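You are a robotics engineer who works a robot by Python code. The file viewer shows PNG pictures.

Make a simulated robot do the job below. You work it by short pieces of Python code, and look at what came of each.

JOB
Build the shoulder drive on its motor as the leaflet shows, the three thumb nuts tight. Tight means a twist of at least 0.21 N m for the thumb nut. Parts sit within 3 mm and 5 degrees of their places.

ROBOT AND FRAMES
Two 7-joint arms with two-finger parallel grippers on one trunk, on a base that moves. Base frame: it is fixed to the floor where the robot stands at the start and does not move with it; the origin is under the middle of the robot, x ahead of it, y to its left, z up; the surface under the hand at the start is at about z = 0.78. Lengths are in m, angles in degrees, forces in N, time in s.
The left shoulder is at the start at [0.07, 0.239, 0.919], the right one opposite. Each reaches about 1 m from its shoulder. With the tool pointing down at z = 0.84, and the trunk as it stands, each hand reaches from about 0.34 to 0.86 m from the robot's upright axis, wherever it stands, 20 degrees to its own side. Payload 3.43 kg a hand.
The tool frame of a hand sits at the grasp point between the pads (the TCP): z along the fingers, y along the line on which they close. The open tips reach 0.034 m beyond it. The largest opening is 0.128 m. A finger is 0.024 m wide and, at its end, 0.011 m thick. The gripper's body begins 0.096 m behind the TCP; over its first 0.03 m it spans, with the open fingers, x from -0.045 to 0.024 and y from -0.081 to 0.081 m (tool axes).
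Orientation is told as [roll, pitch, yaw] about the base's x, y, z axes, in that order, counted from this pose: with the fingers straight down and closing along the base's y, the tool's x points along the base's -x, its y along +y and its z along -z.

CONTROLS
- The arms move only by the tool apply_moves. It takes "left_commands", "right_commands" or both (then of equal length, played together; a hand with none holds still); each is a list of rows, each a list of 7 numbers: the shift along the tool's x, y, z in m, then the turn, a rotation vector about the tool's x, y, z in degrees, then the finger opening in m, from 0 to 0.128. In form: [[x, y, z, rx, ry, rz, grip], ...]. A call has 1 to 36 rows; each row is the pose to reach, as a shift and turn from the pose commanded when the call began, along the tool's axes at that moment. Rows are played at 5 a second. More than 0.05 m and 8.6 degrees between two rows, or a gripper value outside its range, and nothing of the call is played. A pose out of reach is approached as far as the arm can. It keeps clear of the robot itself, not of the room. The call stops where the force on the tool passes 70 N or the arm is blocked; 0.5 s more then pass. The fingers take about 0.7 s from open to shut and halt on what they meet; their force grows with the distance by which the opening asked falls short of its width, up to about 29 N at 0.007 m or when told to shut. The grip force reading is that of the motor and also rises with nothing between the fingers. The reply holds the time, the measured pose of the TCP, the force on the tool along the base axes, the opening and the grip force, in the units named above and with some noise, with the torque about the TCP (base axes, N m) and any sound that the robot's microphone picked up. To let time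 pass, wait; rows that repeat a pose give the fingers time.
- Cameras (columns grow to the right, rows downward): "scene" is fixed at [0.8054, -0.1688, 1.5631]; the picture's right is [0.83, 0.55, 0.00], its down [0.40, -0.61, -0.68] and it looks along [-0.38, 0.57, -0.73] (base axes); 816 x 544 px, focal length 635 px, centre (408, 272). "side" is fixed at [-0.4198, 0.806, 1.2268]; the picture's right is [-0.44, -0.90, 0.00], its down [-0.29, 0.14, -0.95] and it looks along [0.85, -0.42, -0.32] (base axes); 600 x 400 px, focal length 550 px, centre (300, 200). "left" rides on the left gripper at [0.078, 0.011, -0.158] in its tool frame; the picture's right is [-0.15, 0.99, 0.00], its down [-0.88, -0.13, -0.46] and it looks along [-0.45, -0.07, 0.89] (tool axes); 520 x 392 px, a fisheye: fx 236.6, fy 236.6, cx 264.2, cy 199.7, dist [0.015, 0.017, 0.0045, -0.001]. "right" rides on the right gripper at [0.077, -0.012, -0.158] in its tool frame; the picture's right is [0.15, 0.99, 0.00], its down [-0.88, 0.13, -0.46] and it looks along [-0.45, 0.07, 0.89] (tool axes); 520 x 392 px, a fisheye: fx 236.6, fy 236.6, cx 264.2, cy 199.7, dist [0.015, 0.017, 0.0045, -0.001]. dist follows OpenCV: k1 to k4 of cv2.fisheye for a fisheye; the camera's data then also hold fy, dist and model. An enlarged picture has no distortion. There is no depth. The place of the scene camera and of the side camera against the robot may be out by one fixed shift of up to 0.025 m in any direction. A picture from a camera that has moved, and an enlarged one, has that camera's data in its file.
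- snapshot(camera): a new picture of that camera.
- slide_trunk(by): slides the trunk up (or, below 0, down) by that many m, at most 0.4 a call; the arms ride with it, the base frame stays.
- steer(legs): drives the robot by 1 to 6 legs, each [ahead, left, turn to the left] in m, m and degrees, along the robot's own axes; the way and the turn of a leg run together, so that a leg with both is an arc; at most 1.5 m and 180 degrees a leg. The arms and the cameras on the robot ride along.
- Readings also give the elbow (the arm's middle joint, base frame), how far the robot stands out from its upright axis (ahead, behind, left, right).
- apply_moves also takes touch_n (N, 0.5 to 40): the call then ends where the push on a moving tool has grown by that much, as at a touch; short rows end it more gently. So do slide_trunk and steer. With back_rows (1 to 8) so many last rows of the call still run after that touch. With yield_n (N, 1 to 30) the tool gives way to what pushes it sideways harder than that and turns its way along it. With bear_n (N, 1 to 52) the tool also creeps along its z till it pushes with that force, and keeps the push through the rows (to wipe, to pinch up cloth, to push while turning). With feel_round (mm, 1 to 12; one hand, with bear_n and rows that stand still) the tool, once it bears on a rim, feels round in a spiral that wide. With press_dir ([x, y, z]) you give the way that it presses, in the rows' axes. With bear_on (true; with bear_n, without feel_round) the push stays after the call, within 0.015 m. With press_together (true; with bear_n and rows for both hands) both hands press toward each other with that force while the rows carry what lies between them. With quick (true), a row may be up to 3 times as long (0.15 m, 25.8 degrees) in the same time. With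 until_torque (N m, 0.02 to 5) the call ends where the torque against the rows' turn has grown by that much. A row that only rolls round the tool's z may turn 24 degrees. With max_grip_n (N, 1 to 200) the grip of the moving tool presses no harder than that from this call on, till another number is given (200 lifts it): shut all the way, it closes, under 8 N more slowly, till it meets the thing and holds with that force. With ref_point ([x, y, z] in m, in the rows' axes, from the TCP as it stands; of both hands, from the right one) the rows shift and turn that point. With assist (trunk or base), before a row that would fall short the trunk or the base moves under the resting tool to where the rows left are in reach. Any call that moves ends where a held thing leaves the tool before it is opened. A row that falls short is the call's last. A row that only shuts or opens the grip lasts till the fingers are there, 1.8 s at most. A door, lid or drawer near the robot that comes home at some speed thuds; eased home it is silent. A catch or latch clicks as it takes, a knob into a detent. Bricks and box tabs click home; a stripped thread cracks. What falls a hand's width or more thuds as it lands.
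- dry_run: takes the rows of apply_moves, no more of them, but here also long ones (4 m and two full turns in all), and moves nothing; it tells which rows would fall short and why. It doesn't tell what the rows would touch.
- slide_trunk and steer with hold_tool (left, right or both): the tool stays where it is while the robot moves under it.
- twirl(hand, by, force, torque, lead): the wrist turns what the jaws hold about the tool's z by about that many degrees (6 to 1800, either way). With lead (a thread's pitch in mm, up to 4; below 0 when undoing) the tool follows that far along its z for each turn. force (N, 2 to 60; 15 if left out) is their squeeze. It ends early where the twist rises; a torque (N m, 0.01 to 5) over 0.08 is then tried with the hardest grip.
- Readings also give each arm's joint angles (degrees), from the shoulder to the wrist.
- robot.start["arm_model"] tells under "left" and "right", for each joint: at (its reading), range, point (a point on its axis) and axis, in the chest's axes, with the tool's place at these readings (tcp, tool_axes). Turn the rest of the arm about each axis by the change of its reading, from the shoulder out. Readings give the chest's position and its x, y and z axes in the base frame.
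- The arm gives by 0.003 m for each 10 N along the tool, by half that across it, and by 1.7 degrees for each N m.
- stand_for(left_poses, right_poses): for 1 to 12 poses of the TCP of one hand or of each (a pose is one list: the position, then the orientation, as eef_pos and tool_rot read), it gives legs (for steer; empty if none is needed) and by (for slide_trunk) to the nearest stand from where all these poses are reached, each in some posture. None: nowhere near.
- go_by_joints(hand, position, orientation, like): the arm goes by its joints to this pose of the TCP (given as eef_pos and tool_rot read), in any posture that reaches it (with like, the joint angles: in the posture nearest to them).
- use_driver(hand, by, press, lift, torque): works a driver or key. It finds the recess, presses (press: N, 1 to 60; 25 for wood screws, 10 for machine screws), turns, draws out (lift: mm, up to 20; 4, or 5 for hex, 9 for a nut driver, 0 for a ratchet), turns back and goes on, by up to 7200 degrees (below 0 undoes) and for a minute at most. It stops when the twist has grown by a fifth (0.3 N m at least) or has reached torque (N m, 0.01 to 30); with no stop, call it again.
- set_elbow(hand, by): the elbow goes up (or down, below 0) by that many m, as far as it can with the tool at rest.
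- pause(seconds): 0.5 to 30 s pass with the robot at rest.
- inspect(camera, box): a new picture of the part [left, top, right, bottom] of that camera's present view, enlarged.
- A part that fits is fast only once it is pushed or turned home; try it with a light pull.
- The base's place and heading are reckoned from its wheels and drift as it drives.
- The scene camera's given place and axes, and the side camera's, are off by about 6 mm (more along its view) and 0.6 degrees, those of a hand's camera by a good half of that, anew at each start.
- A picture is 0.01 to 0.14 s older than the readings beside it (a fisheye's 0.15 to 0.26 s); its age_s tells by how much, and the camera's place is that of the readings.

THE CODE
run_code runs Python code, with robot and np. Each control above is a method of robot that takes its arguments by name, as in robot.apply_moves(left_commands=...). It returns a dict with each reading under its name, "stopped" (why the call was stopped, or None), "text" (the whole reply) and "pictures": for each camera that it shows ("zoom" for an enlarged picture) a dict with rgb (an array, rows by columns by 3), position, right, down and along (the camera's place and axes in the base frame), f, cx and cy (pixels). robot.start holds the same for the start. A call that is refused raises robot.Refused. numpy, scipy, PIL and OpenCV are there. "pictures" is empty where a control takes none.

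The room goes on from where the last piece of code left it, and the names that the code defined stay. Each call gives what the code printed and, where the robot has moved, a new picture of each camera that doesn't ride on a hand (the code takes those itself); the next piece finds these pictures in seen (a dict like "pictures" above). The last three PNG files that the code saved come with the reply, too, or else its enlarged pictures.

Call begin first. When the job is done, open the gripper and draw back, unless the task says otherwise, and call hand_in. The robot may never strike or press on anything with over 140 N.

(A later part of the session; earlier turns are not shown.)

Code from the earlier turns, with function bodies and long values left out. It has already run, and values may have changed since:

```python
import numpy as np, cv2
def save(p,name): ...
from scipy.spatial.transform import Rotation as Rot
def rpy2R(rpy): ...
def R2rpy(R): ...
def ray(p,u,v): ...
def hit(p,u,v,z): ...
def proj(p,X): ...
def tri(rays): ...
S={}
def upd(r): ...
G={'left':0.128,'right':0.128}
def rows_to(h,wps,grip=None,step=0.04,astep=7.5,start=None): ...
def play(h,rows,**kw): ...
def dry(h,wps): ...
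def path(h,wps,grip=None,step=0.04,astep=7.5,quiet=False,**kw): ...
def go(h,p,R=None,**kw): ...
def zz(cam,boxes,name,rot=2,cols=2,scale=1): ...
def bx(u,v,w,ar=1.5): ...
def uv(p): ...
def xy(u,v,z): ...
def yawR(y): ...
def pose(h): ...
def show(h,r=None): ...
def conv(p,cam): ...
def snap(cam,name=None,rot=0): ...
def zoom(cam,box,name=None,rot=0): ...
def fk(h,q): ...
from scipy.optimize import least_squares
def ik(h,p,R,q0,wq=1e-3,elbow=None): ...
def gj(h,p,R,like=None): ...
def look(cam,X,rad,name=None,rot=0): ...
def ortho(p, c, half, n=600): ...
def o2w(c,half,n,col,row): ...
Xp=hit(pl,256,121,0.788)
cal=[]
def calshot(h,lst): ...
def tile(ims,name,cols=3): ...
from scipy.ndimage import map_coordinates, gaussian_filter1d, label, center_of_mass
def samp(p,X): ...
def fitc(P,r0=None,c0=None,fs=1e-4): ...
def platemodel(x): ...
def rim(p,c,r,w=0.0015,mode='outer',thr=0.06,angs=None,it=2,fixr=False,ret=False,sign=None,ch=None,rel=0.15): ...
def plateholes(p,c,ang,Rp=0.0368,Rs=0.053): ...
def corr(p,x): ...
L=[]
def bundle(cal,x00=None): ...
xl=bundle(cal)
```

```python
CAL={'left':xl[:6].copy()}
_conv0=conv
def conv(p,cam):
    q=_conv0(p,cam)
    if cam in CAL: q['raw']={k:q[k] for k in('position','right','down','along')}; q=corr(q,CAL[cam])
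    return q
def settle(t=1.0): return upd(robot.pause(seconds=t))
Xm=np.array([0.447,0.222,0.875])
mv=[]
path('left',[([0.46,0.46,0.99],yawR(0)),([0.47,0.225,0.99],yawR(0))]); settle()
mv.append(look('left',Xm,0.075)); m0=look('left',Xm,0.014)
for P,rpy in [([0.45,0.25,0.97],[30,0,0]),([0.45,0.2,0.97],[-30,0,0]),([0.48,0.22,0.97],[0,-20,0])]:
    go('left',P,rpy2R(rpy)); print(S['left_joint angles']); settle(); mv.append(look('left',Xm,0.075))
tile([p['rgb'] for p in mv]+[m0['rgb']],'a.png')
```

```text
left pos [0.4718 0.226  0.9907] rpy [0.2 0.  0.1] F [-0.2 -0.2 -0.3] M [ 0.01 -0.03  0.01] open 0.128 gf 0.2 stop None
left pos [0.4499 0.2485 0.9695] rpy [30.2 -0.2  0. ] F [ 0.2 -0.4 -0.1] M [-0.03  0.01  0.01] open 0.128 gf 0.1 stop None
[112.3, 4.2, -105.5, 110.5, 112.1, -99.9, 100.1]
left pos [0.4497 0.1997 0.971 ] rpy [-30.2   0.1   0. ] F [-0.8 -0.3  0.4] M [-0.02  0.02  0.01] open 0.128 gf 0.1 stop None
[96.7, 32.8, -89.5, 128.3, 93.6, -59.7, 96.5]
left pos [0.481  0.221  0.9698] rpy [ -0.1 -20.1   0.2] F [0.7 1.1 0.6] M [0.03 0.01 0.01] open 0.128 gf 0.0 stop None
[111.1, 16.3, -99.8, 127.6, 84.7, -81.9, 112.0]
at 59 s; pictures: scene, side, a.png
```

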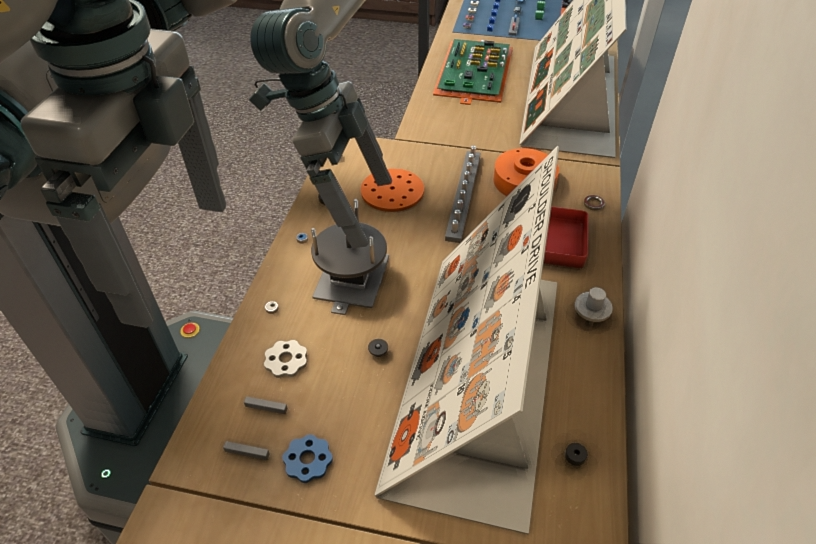

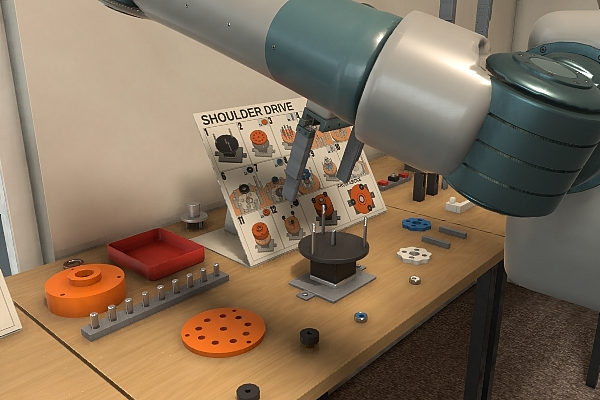

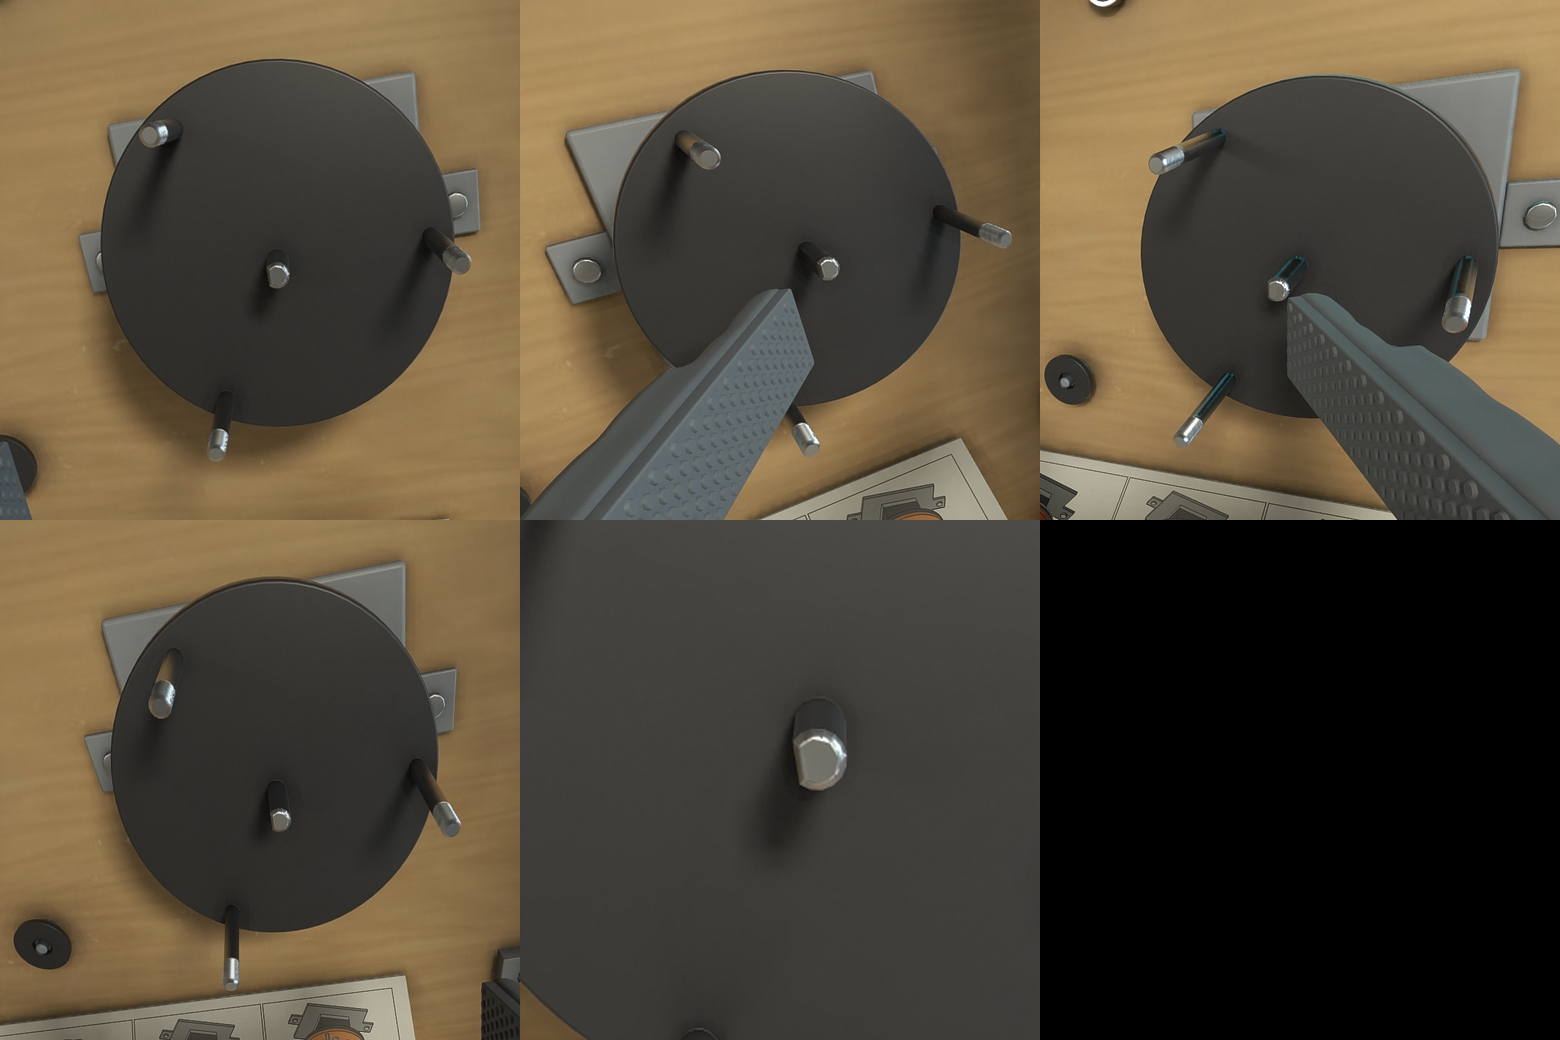

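```python
obs={'A':[(152,133),(189,158),(118,163),(160,187)],'B':[(460,263),(483,238),(415,322),(452,308)],'C':[(217,452),(291,447),(141,438),(232,465)],'S':[(278,276),(308,269),(237,291),(281,301)]}
T={}
for k,o in obs.items():
    T[k],e=tri([ray(p,*w) for p,w in zip(mv,o)]); print(k,T[k],np.array(e)*1e3)
c=(T['A']+T['B']+T['C'])/3; print(c,[(np.linalg.norm((T[k]-c)[:2]),np.degrees(np.arctan2(*(T[k]-c)[[1,0]]))) for k in 'ABC'])
for z in (0.845,0.848,0.851,0.854):
    print(z,[tuple(np.round(np.r_[a[0][:2],a[1],a[2]*1e3],4)) for a in [rim(p,[c[0],c[1],z],0.06,0.005,mode='max',sign=1,ch=[1,0,-1]) for p in mv]])
tile([ortho(m0,T['S'],0.008,500),ortho(mv[0],[c[0],c[1],0.78],0.1,700)],'a.png')
```

```text
A [0.4006 0.2008 0.9015] [1.165  0.4485 0.8912 0.2204]
B [0.4455 0.2795 0.9003] [1.0179 0.7913 1.3548 0.5258]
C [0.4907 0.2016 0.9015] [0.7882 0.8227 0.7654 0.4885]
S [0.4462 0.2273 0.874 ] [1.0052 0.7048 1.386  0.4039]
[0.4456 0.2273 0.9011] [(np.float64(0.05219872272732793), np.float64(-149.5375832986828)), (np.float64(0.05218837050957599), np.float64(90.16129374352329)), (np.float64(0.051955810000382074), np.float64(-29.67824308495318))]
0.845 [(np.float64(0.4453), np.float64(0.2272), np.float64(0.0606), np.float64(0.0356)), (np.float64(0.4463), np.float64(0.2271), np.float64(0.0607), np.float64(0.0564)), (np.float64(0.4478), np.float64(0.2267), np.float64(0.0611), np.float64(0.0819)), (np.float64(0.4465), np.float64(0.2272), np.float64(0.061), np.float64(0.0837))]
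0.848 [(np.float64(0.4448), np.float64(0.2273), np.float64(0.06), np.float64(0.0392)), (np.float64(0.4455), np.float64(0.2266), np.float64(0.06), np.float64(0.0493)), (np.float64(0.4469), np.float64(0.2274), np.float64(0.0603), np.float64(0.076)), (np.float64(0.4454), np.float64(0.2273), np.float64(0.0602), np.float64(0.0742))]
0.851 [(np.float64(0.4443), np.float64(0.2274), np.float64(0.0593), np.float64(0.0351)), (np.float64(0.4446), np.float64(0.2261), np.float64(0.0593), np.float64(0.0477)), (np.float64(0.4461), np.float64(0.2281), np.float64(0.0596), np.float64(0.0538)), (np.float64(0.4443), np.float64(0.2273), np.float64(0.0594), np.float64(0.0793))]
0.854 [(np.float64(0.4438), np.float64(0.2275), np.float64(0.0587), np.float64(0.037)), (np.float64(0.4438), np.float64(0.2255), np.float64(0.0586), np.float64(0.0537)), (np.float64(0.4452), np.float64(0.2288), np.float64(0.0589), np.float64(0.0607)), (np.float64(0.4432), np.float64(0.2273), np.float64(0.0587), np.float64(0.0642))]
at 59 s; pictures: a.png
```

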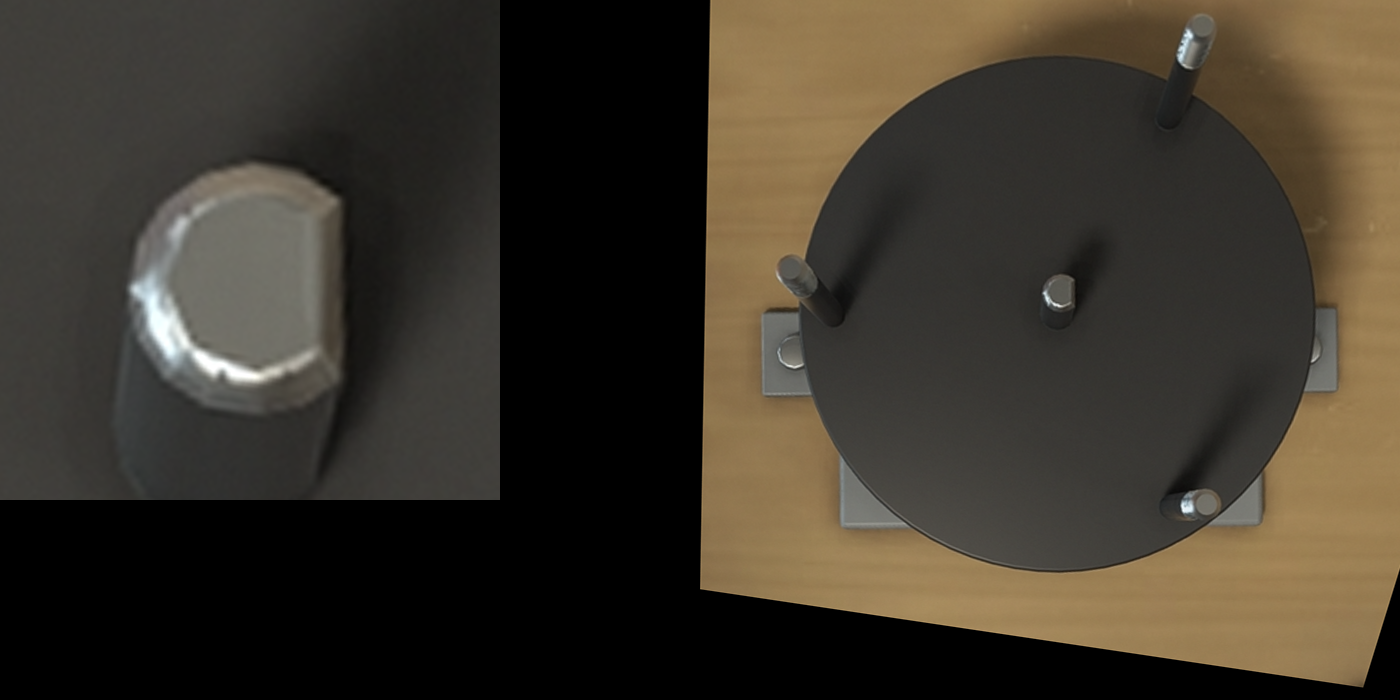

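```python
MC=np.array([0.4456,0.2273,0.848]); MA=90.3
Xp=xl[6:9].copy()
path('left',[([0.47,0.24,1.0],yawR(0)),([0.458,0.46,0.98],yawR(-28.4)),([0.4583,0.4595,0.85],yawR(-28.4))]); settle()
def platepose(p,c,ang):
    H,rr,e=plateholes(p,c,ang,0.0361,0.0522); ok=(e<6e-5); uvs=proj(p,H)
    s=least_squares(lambda x:((proj(p,platemodel([*x,0.036,0.052]))-uvs)*ok[:,None]).ravel(),[*c,ang],x_scale=[1e-3]*3+[1],loss='cauchy',f_scale=0.3)
    return s.x,np.sqrt(np.mean(s.fun**2)),ok.sum()
def rel(h,d=(0,0,0),rv=(0,0,0),n=1,grip=None,hold=0,**kw):
    # relative move in table axes (d in m, rv in degrees)
    R=pose(h)[1]; g=G[h] if grip is None else grip
    rows=[[*map(float,R.T@np.array(d,float)*i/n),*map(float,R.T@np.array(rv,float)*i/n),float(g)] for i in range(1,n+1)]
    rows+= [rows[-1]]*hold
    return play(h,rows,**kw)
def rep():
    p=look('left',Xp,0.062); x,e,n=platepose(p,Xp,1.9); t=pose('left'); print('read',(t[0]*1e3).round(1),R2rpy(t[1]).round(1),'plate',(x[:3]*1e3).round(2),x[3].round(2),'tcp-plate',((t[0]-x[:3])*1e3).round(2),round(e,2),n)
rep()
for d in [(0.0005,0,0),(0.0005,0,0),(-0.0005,0,0),(-0.0005,0,0),(0,0.0005,0),(0,0.0005,0),(0,-0.0005,0),(0,-0.0005,0),(0,0,-0.005),(0,0,-0.005),(0,0,0.005),(0,0,0.005)]:
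    rel('left',d); settle(); print(d,end=' '); rep()
```

```text
left pos [0.4567 0.4593 0.8498] rpy [ -0.    0.5 -28.5] F [ 0.8 -0.9  0. ] M [-0.01 -0.01 -0.01] open 0.128 gf 0.0 stop None
read [456.9 459.5 850.1] [ -0.    0.5 -28.5] plate [456.98 460.06 787.12] 1.97 tcp-plate [-0.1  -0.59 62.98] 0.03 13
(0.0005, 0, 0) read [456.8 459.4 850.1] [ -0.    0.5 -28.5] plate [456.95 460.   787.14] 1.97 tcp-plate [-0.1  -0.61 62.96] 0.02 13
(0.0005, 0, 0) read [458.4 459.8 850.1] [  0.    0.5 -28.4] plate [457.65 459.84 786.96] 1.9 tcp-plate [ 0.73 -0.08 63.14] 0.03 13
(-0.0005, 0, 0) read [458.5 460.  850.4] [ -0.    0.5 -28.5] plate [457.65 460.07 787.48] 1.89 tcp-plate [ 0.84 -0.04 62.92] 0.04 13
(-0.0005, 0, 0) read [458.5 460.  850.4] [  0.    0.5 -28.4] plate [457.7  460.06 787.51] 1.89 tcp-plate [ 0.78 -0.03 62.89] 0.04 13
(0, 0.0005, 0) read [458.2 460.7 850.7] [  0.    0.5 -28.4] plate [458.86 459.88 787.51] 1.93 tcp-plate [-0.66  0.8  63.19] 0.05 13
(0, 0.0005, 0) read [457.4 461.3 850.7] [  0.    0.5 -28.4] plate [458.82 459.78 787.35] 1.93 tcp-plate [-1.44  1.54 63.35] 0.05 13
(0, -0.0005, 0) read [457.3 460.9 851. ] [ -0.    0.5 -28.5] plate [458.86 459.83 787.53] 1.93 tcp-plate [-1.53  1.09 63.47] 0.05 13
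(0, -0.0005, 0) read [457.4 461.  850.9] [  0.    0.5 -28.4] plate [458.9  459.9  787.53] 1.93 tcp-plate [-1.53  1.11 63.37] 0.05 13
(0, 0, -0.005) read [456.3 460.2 844.8] [  0.    0.5 -28.4] plate [458.85 459.58 787.8 ] 1.95 tcp-plate [-2.53  0.65 57.  ] 0.04 13
(0, 0, -0.005) read [456.2 461.3 841.3] [  0.    0.5 -28.4] plate [458.11 460.27 787.22] 1.97 tcp-plate [-1.9   1.08 54.08] 0.02 13
(0, 0, 0.005) read [455.7 459.7 846.1] [ -0.    0.5 -28.5] plate [457.92 460.98 787.92] 1.78 tcp-plate [-2.24 -1.26 58.18] 0.03 13
(0, 0, 0.005) read [456.1 461.4 850.7] [  0.    0.5 -28.4] plate [457.57 460.   787.28] 1.97 tcp-plate [-1.46  1.38 63.42] 0.03 13
at 80 s; pictures: scene, side, 181_zoom.png, 185_zoom.png, 189_zoom.png
```

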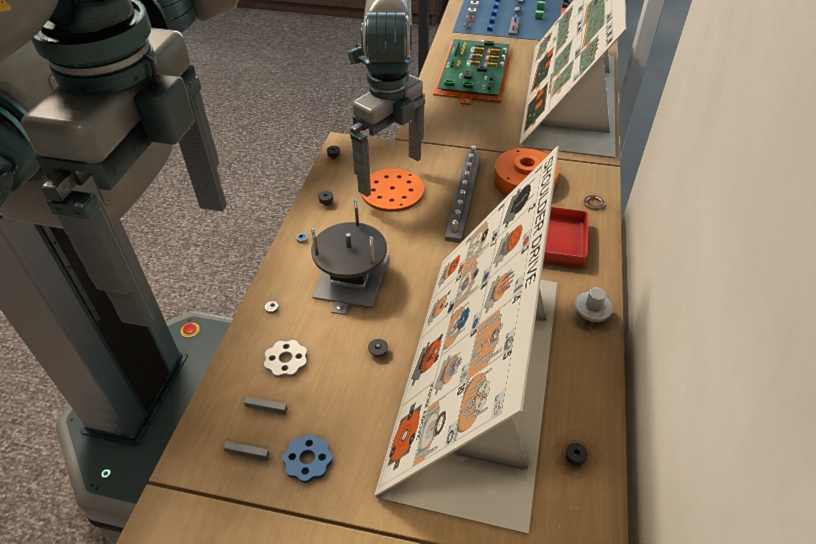

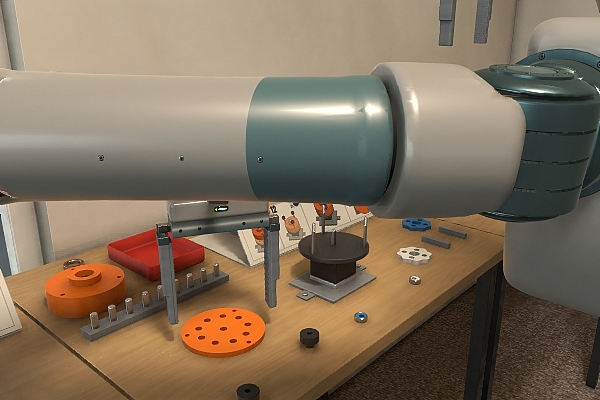

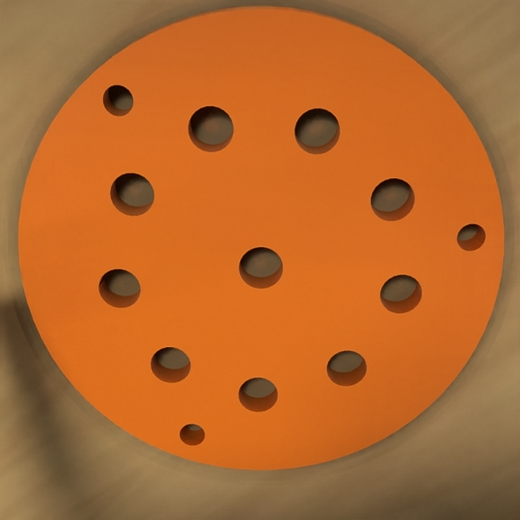

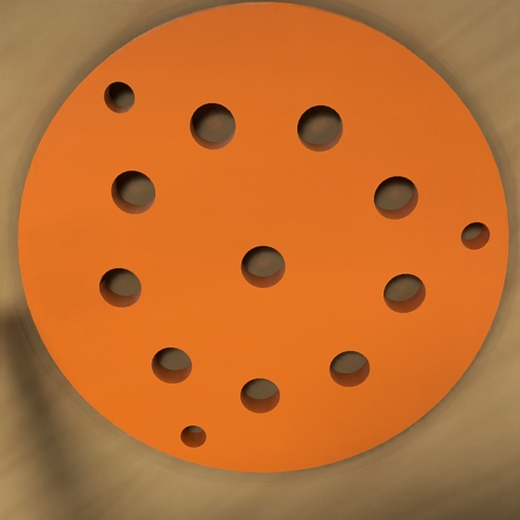

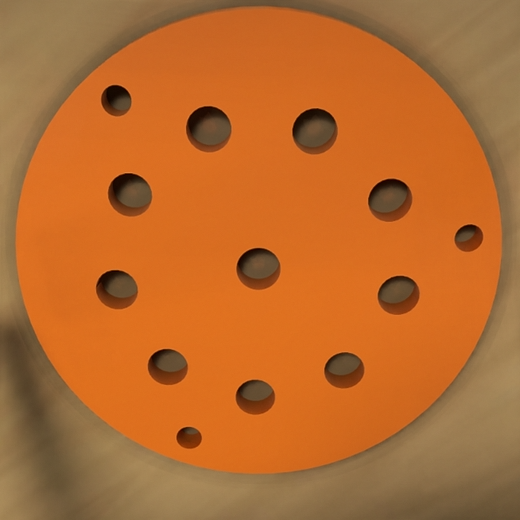

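```python
def camR(p): return np.stack([p['right'],p['down'],p['along']],1)
_c=[corr(p,xl[:6]) for p in cal]+mv
XR={'left':Rot.from_matrix([p['tool'][1].T@camR(p) for p in _c]).mean().as_matrix()}
XP={'left':np.mean([p['tool'][1].T@(p['position']-p['tool'][0]) for p in _c],0)}
print(XP,XR)
def tool(p):
    h=p['cam']; u,_,vt=np.linalg.svd(camR(p)@XR[h].T); R=u@vt; return p['position']-R@XP[h],R
def rotfix(h,Rt,Rnow=None):
    Rn=pose(h)[1] if Rnow is None else Rnow
    return np.degrees(Rot.from_matrix(Rt@Rn.T).as_rotvec())
for it in range(3):
    p=look('left',Xp,0.062); x,e,n=platepose(p,Xp,1.9); t,R=tool(p)
    d=np.r_[x[:2],x[2]+0.034+0.006]-t; d[:2]-=0.031*R[:2,2]
    print(x,d*1e3,R2rpy(R))
    if np.abs(d).max()<0.001: break
    rel('left',d,rotfix('left',yawR(-28.4),R),n=2); settle()
r=rel('left',(0,0,-0.016),n=8,touch_n=3); show('left'); print(r['text']); settle(); show('left')
snap('left','a.png'); look('side',Xp,0.09,'b.png')
```

```text
{'left': array([ 0.0747,  0.0109, -0.1507])} {'left': array([[-0.148 , -0.8805, -0.4504],
       [ 0.989 , -0.131 , -0.0687],
       [ 0.0015, -0.4556,  0.8902]])}
[0.4576 0.46   0.7873 1.9725] [  2.3784  -0.5739 -22.8495] [ -0.0262   0.4388 -28.3758]
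[0.4573 0.4593 0.7875 2.0047] [-0.8502  0.3987  1.1543] [ -0.1021  -0.2633 -28.347 ]
[0.4576 0.459  0.7876 1.8625] [-0.1871 -0.3928 -0.4335] [  0.2059   0.1407 -28.5019]
left pos [0.4584 0.4594 0.8157] rpy [  0.2   0.1 -28.3] F [-1.   0.6  0.3] M [-0.02 -0.02  0.01] open 0.128 gf 0.1 stop stopped in row 8 (left hand): the force on the tool changed by as much as was asked; the commanded pose now lies on the row's line, as far along as the tool got
clock: 86.4
left_eef_pos: [0.2612, 0.5941, 0.8157]
left_tool_rot: [0.2, 0.1, -7.1]
left_wrist_force: [-1.1, 0.2, 0.3]
left_moment: [-0.01, -0.02, 0.01]
left_opening: 0.128
left_grip_force: 0.1
left_joint angles: [90.6, 52.9, -103.4, 130.4, 81.6, -80.2, 49.9]
left_elbow: [0.0476, 0.8516, 1.1178]
right_eef_pos: [0.4363, 0.0387, 1.1977]
right_tool_rot: [0.1, 0.0, 21.1]
right_wrist_force: [-0.5, -0.3, 0.0]
right_moment: [0.01, -0.02, 0.01]
right_opening: 0.1279
right_grip_force: 0.0
right_joint angles: [137.7, 59.3, -97.0, 114.3, 127.3, -110.0, 60.3]
right_elbow: [0.3596, -0.2654, 1.3039]
left joints allow a turn about the tool's z of: [220.0, -120.0]
trunk travel left (down, up): [-0.6, 0.34]
robot x, y, heading: [-0.0776, 0.2017, 21.2]
stands out: [0.508, 0.299, 0.637, 0.667]
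chest position: [-0.0732, 0.2007, 1.1203]
chest axes: [[0.9332, 0.3593, -0.0032], [-0.3593, 0.9332, 0.0003], [0.0031, 0.0009, 1.0]]
stopped in row 8 (left hand): the force on the tool changed by as much as was asked; the commanded pose now lies on the row's line, as far along as the tool got
left pos [0.4585 0.4594 0.8158] rpy [  0.3   0.1 -28.4] F [0.1 0.3 0.3] M [-0.02  0.02 -0.03] open 0.128 gf 0.0 stop None
at 87 s; pictures: scene, side, a.png, b.png
```

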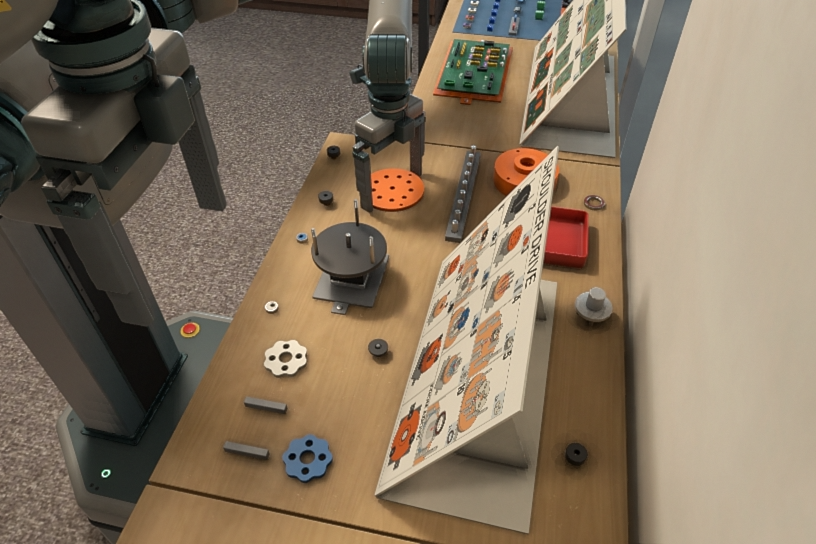

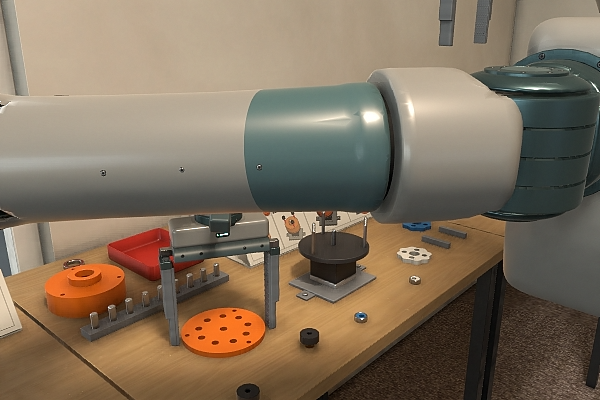

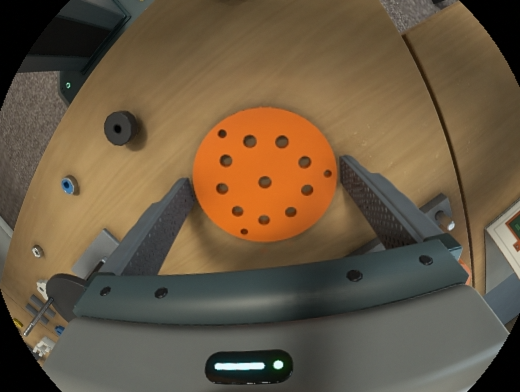

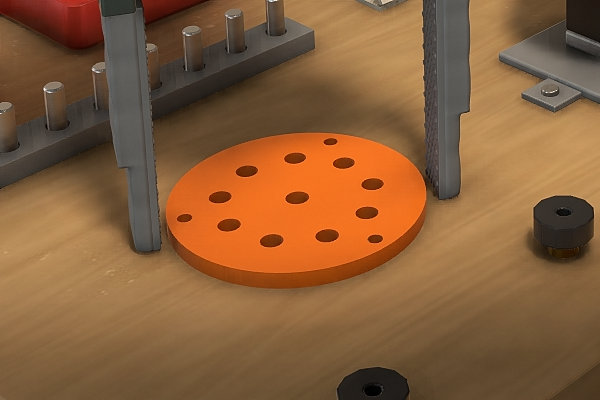

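```python
def grip(h,g,n=None,hold=0):
    kw={} if n is None else {'max_grip_n':n}
    r=play(h,[[0,0,0,0,0,0,float(g)]]*(1+hold),**kw); show(h); return r
grip('left',0.0,25,hold=2)
rel('left',(0,0,0.03),n=4); settle(); show('left')
def plate6(p,c,ang):
    H,rr,e=plateholes(p,c,ang,0.036,0.052); ok=(e<6e-5); uvs=proj(p,H)
    def M(x): 
        L=platemodel([0,0,0,x[3],0.036,0.052]); return L@Rot.from_rotvec([x[4],x[5],0],degrees=True).as_matrix().T+x[:3]
    s=least_squares(lambda x:((proj(p,M(x))-uvs)*ok[:,None]).ravel(),[*c,ang,0,0],x_scale=[1e-3]*3+[1]*3,loss='cauchy',f_scale=0.3)
    return s.x,np.sqrt(np.mean(s.fun**2)),ok.sum(),M(s.x)
t,R=pose('left'); c=t+R@[0,0,0.028]
p=look('left',c,0.064,'a.png'); x,e,n,M=plate6(p,c,1.9); t,R=tool(p); print(x,e,n,R.T@(x[:3]-t),R2rpy(R))
plT=(M-t)@R
look('side',c,0.09,'b.png');
```

```text
left pos [0.4583 0.4595 0.8153] rpy [  0.2   0.2 -28.3] F [ 1.2 -0.4 -0.1] M [-0.02  0.03  0.02] open 0.119 gf 23.0 stop None
left pos [0.4601 0.4593 0.844 ] rpy [  0.2   0.3 -28.5] F [-0.8 -0.5 -1.3] M [-0.01 -0.02  0.01] open 0.119 gf 22.4 stop None
[ 0.4572  0.4599  0.8175  1.8101 -0.0293  0.0862] 0.01906372633464095 13 [0.0001 0.     0.0263] [  0.1542   0.2418 -28.5501]
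at 91 s; pictures: scene, side, a.png, b.png
```

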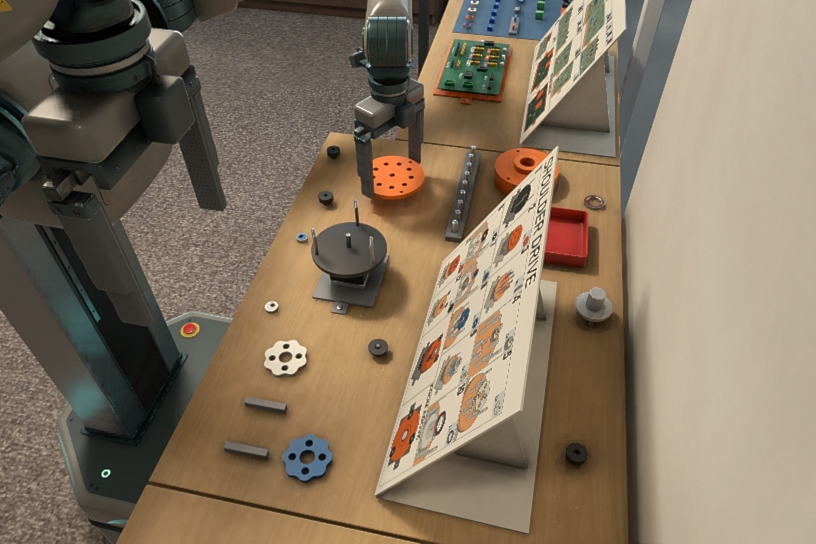

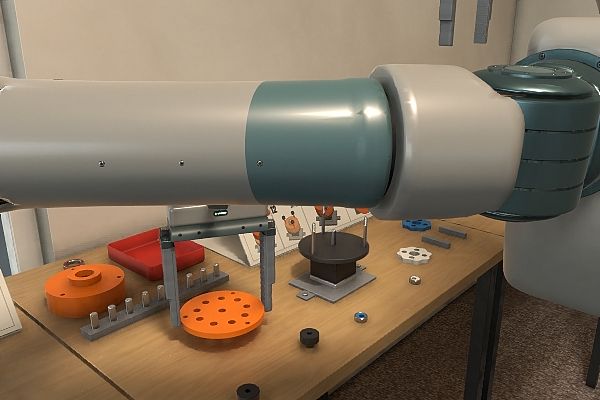

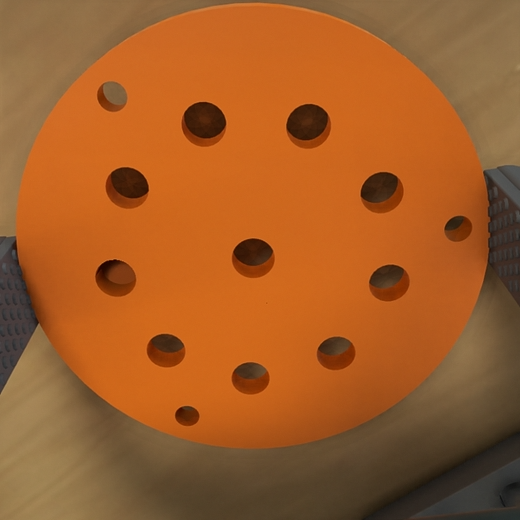

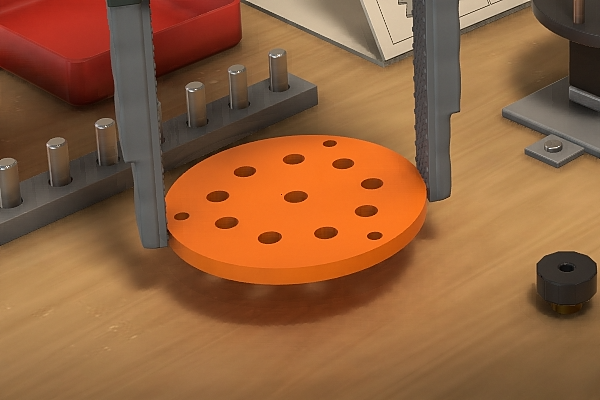

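```python
def ang(v): return np.degrees(np.arctan2(v[1],v[0]))
Ry=yawR(0); a=ang(Ry@(plT[10]-plT[0])); print(a)
Rt=yawR(MA-a)
path('left',[([0.458,0.46,0.97],pose('left')[1]),([MC[0],MC[1],0.97],Rt),([MC[0],MC[1],0.942],Rt)],step=0.025,astep=5); settle(); show('left')
t,R=pose('left'); c=t+R@[0,0,0.026]
p=look('left',c,0.075,'a.png'); t,R=tool(p); print(plT@R.T+t)
tile([look('side',[MC[0],MC[1],0.89],0.06)['rgb'],look('scene',[MC[0],MC[1],0.89],0.06)['rgb']],'b.png')
```

```text
90.35993168632947
left pos [0.4435 0.2285 0.9429] rpy [-0.1 -0.4  0. ] F [-0.1 -0.8 -2. ] M [0.03 0.01 0.  ] open 0.119 gf 22.3 stop None
left pos [0.4434 0.2285 0.9431] rpy [-0.1 -0.4  0. ] F [0.2 0.7 0.1] M [0.   0.   0.01] open 0.119 gf 22.6 stop None
[[0.4438 0.2281 0.9161]
 [0.4748 0.2463 0.9163]
 [0.4559 0.262  0.916 ]
 [0.4313 0.2619 0.9158]
 [0.4125 0.2459 0.9157]
 [0.4084 0.2216 0.9158]
 [0.4208 0.2004 0.9161]
 [0.444  0.1921 0.9163]
 [0.4671 0.2007 0.9165]
 [0.4793 0.2221 0.9165]
 [0.4435 0.2801 0.9158]
 [0.3989 0.2018 0.9158]
 [0.489  0.2024 0.9167]]
at 96 s; pictures: scene, side, a.png, b.png
```

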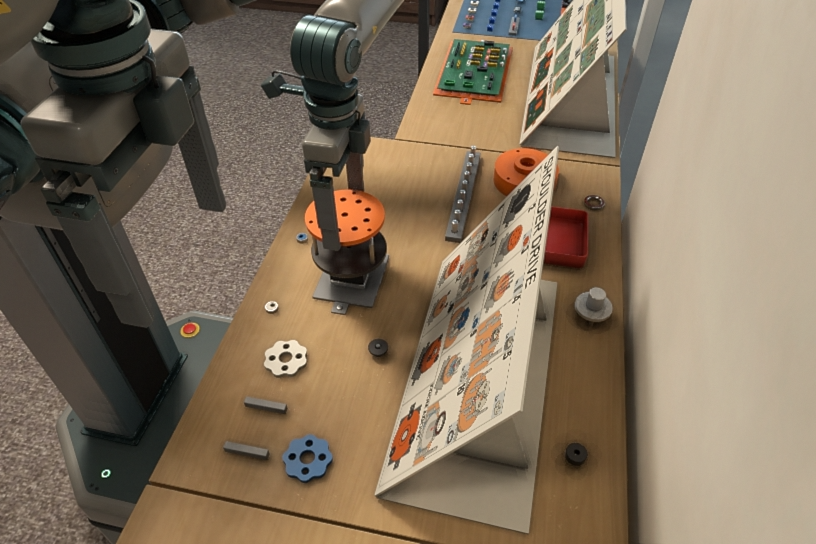

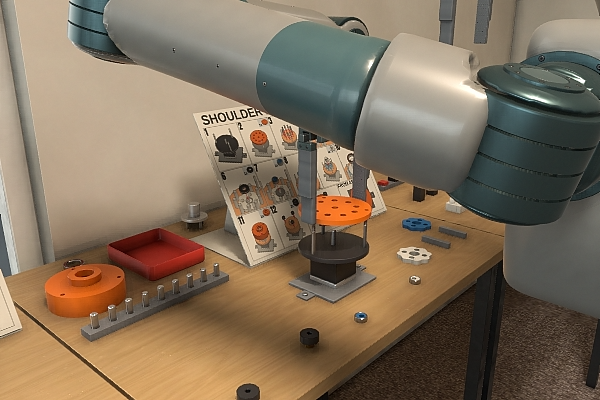

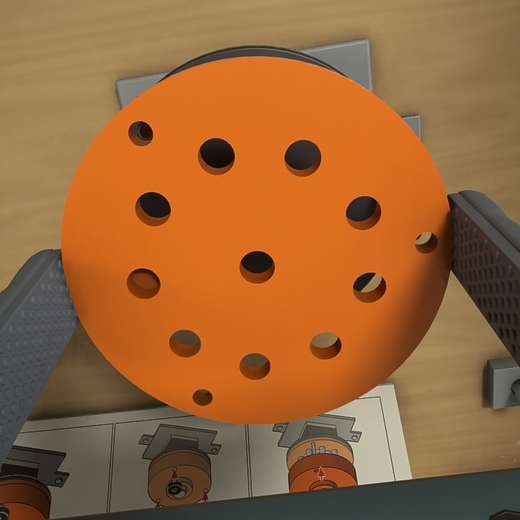

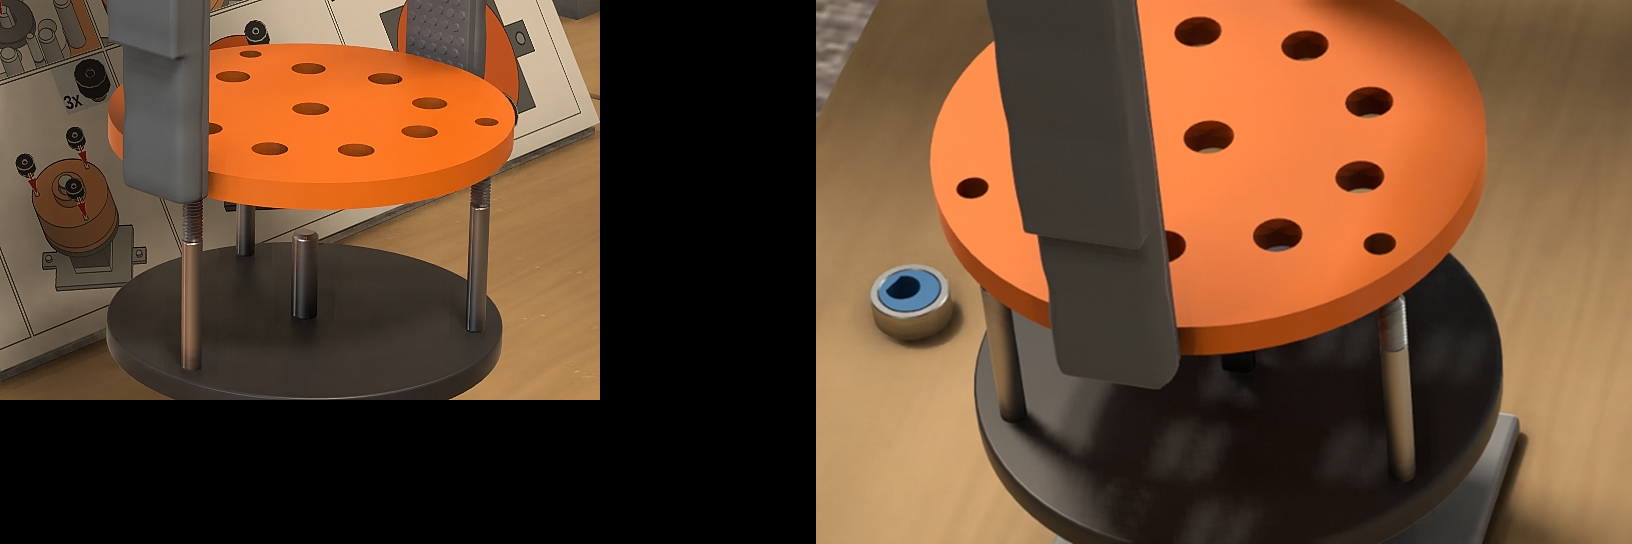

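```python
def edge(p,a,b,nrm,w=0.003,n=15,ch=(1,0,-1),sign=1):
    # offset along nrm of the strongest signed edge on the segment a-b
    a=np.array(a,float);b=np.array(b,float);nrm=np.array(nrm,float);s=np.arange(-w,w,4e-5)
    X=a+(b-a)*np.linspace(0,1,n)[:,None,None]+s[None,:,None]*nrm
    I=(samp(p,X)@np.array(ch,float)).mean(0); g=sign*gaussian_filter1d(I,4,order=1); j=np.argmax(g)
    return s[j],g[j]
tile([ortho(q,[0.41,0.227,0.786],0.075,600) for q in (mv[0],p)],'a.png')
def baseoff(q):
    zb=0.786
    return np.array([edge(q,[0.396,0.268,zb],[0.396,0.280,zb],[-1,0,0],0.006)[0],edge(q,[0.396,0.174,zb],[0.396,0.182,zb],[-1,0,0],0.006)[0],edge(q,[0.399,0.287,zb],[0.404,0.287,zb],[0,1,0],0.006)[0],edge(q,[0.399,0.167,zb],[0.404,0.167,zb],[0,-1,0],0.006)[0]])
print(baseoff(mv[0]),baseoff(p))
```

```text
[ 0.0016  0.0008 -0.0004 -0.0004] [ 0.0009  0.0003 -0.0004 -0.0006]
at 96 s; pictures: a.png
```

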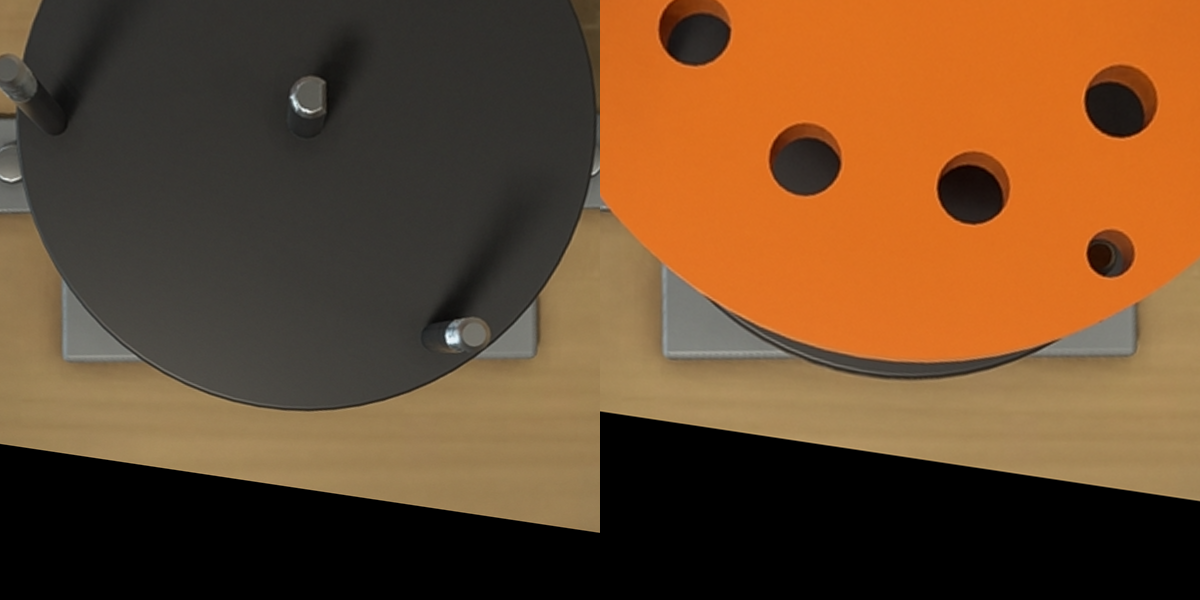

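```python
B0=baseoff(mv[0])
def motor_from_base(q):
    b=baseoff(q)-B0; return np.array([0.4448-(b[0]+b[1])/2,0.2273+(b[2]-b[3])/2]),np.degrees((b[0]-b[1])/0.096),b
for it in range(7):
    t,R=pose('left'); p=look('left',t+R@[0,0,0.026],0.075); t,R=tool(p); M=plT@R.T+t; m,da,b=motor_from_base(p)
    d=np.r_[m-M[0,:2],0.901+0.008+0.0025-M[0,2]]; dy=MA+da-ang(M[10]-M[0])
    print((d*1e3).round(2),round(dy,2),round(da,2),R2rpy(R).round(2))
    if np.linalg.norm(d[:2])<0.0004 and abs(d[2])<0.002 and abs(dy)<0.4: break
    rv=rotfix('left',yawR(R2rpy(R)[2]+dy),R)
    if abs(d[2])<0.0015: d[2]=0
    rel('left',d*[0.8,0.8,1],rv*0.7,n=1); settle()
r=rel('left',(0,0,-0.014),n=10,touch_n=3); show('left')
t,R=pose('left'); p=look('left',t+R@[0,0,0.026],0.075,'a.png')
```

```text
[ 1.61 -0.77 -4.63] -0.1 -0.05 [-0.12 -0.38 -0.  ]
[ 0.84 -1.02 -0.38] -0.1 -0.02 [-0.24  0.19  0.01]
[-0.39 -0.07  1.09] -0.09 -0.1 [-0.17 -0.21 -0.07]
left pos [0.4454 0.2259 0.9246] rpy [-0.1 -0.3 -0. ] F [ 0.1 -0.7  0.1] M [ 0.01 -0.01 -0.04] open 0.119 gf 22.9 stop None
at 102 s; pictures: scene, side, a.png
```

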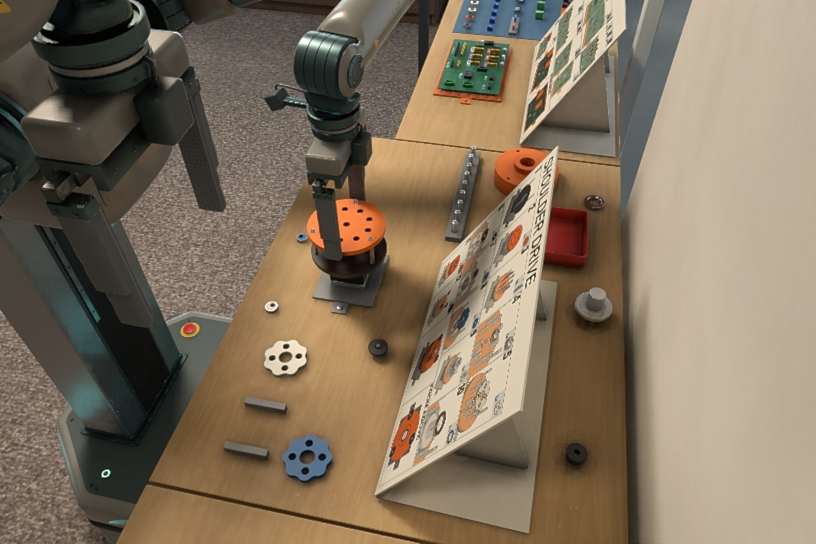

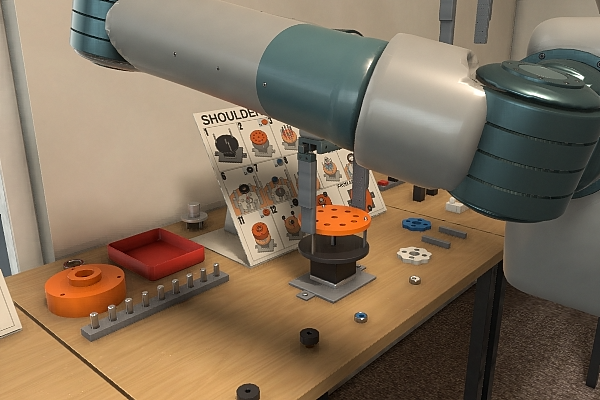

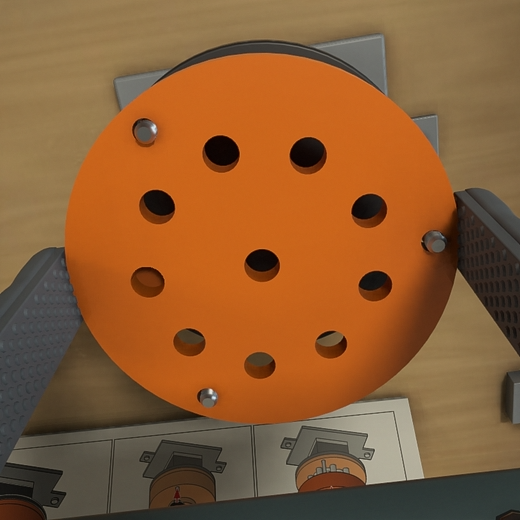

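```python
r=rel('left',(0,0,-0.046),n=20,touch_n=6); show('left'); settle(0.5); show('left')
t,R=pose('left'); p=look('left',t+R@[0,0,0.026],0.075,'a.png'); t,R=tool(p); print((plT@R.T+t)[0])
look('side',[MC[0],MC[1],0.87],0.06,'b.png');
```

```text
left pos [0.4449 0.2271 0.9236] rpy [-0.2 -0.3  0.2] F [ 0.1  0.7 -1.6] M [-0.02  0.01  0.04] open 0.119 gf 22.5 stop stopped in row 3 (left hand): the force on the tool changed by as much as was asked; the commanded pose now lies on the row's line, as far along as the tool got
left pos [0.4448 0.2267 0.9235] rpy [0. 0. 0.] F [-1.1 -0.2 -1.5] M [-0.02 -0.02  0.01] open 0.119 gf 22.7 stop None
[0.4463 0.2264 0.8973]
at 103 s; pictures: scene, side, a.png, b.png
```

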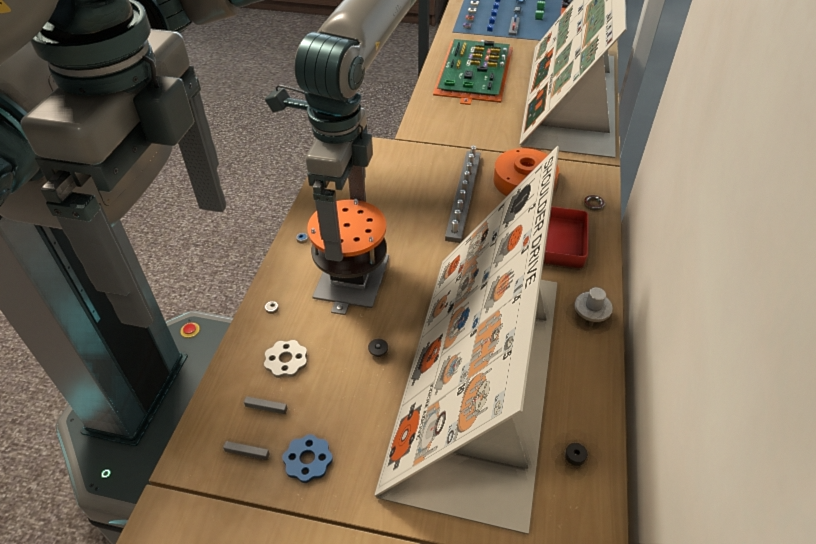

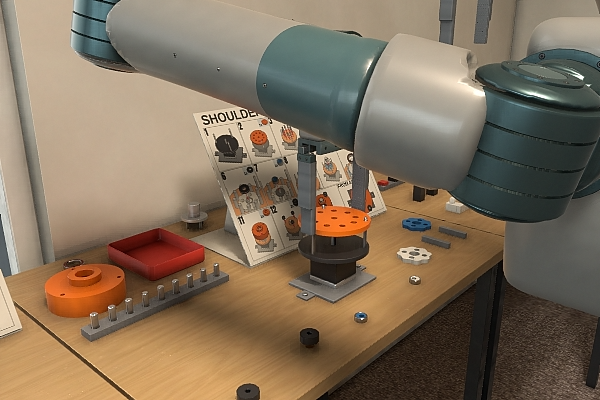

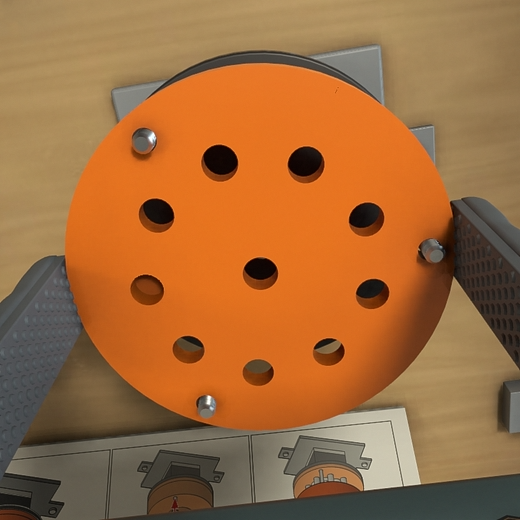

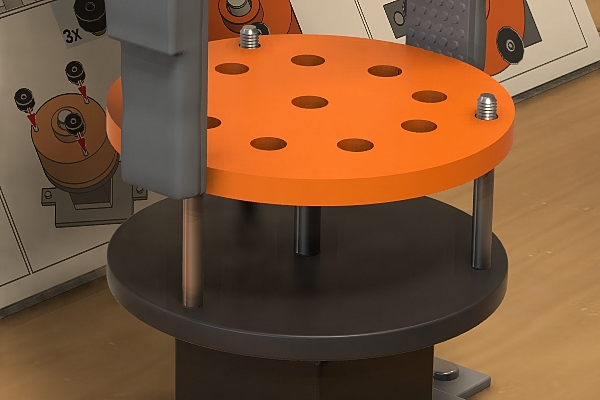

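```python
def plate6(p,c,ang,use=range(13)):
    kw=dict(thr=0.1,sign=1,ch=[1,.5,0],rel=0.25)
    M0=platemodel([*c,ang,0.036,0.052]); uvs=np.zeros((13,2)); ok=np.zeros(13,bool)
    for i in use:
        try:
            cc,r,e=rim(p,M0[i],0.0053 if i<10 else 0.0035,0.002,it=3,**kw); uvs[i]=proj(p,cc); ok[i]=e<7e-5 and abs(r-(0.00545 if i==0 else 0.00523 if i<10 else 0.00345))<2e-4
        except Exception as ex: pass
    def M(x): 
        L=platemodel([0,0,0,x[3],0.036,0.052]); return L@Rot.from_rotvec([x[4],x[5],0],degrees=True).as_matrix().T+x[:3]
    s=least_squares(lambda x:((proj(p,M(x))-uvs)*ok[:,None]).ravel(),[*c,ang,0,0],x_scale=[1e-3]*3+[1]*3,loss='cauchy',f_scale=0.3)
    return s.x,np.sqrt(np.mean(s.fun**2)),ok.sum(),M(s.x)
x,e,n,M=plate6(p,(plT@R.T+t)[0],30.3,range(10)); print(x,e,n,R.T@(x[:3]-t),R2rpy(R),motor_from_base(p))
tile([ortho(look('left',M[i],0.01),M[i],0.007,400) for i in (10,11,12)],'a.png')
```

```text
[ 0.4463  0.2264  0.8973 30.426  -0.1225 -0.3038] 0.021094680233121655 10 [ 0.0001 -0.      0.0263] [ 0.0674 -0.1017  0.0646] (array([0.4459, 0.2268]), np.float64(0.04774648292756873), array([-0.0011, -0.0012, -0.0006,  0.0005]))
at 103 s; pictures: a.png
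```

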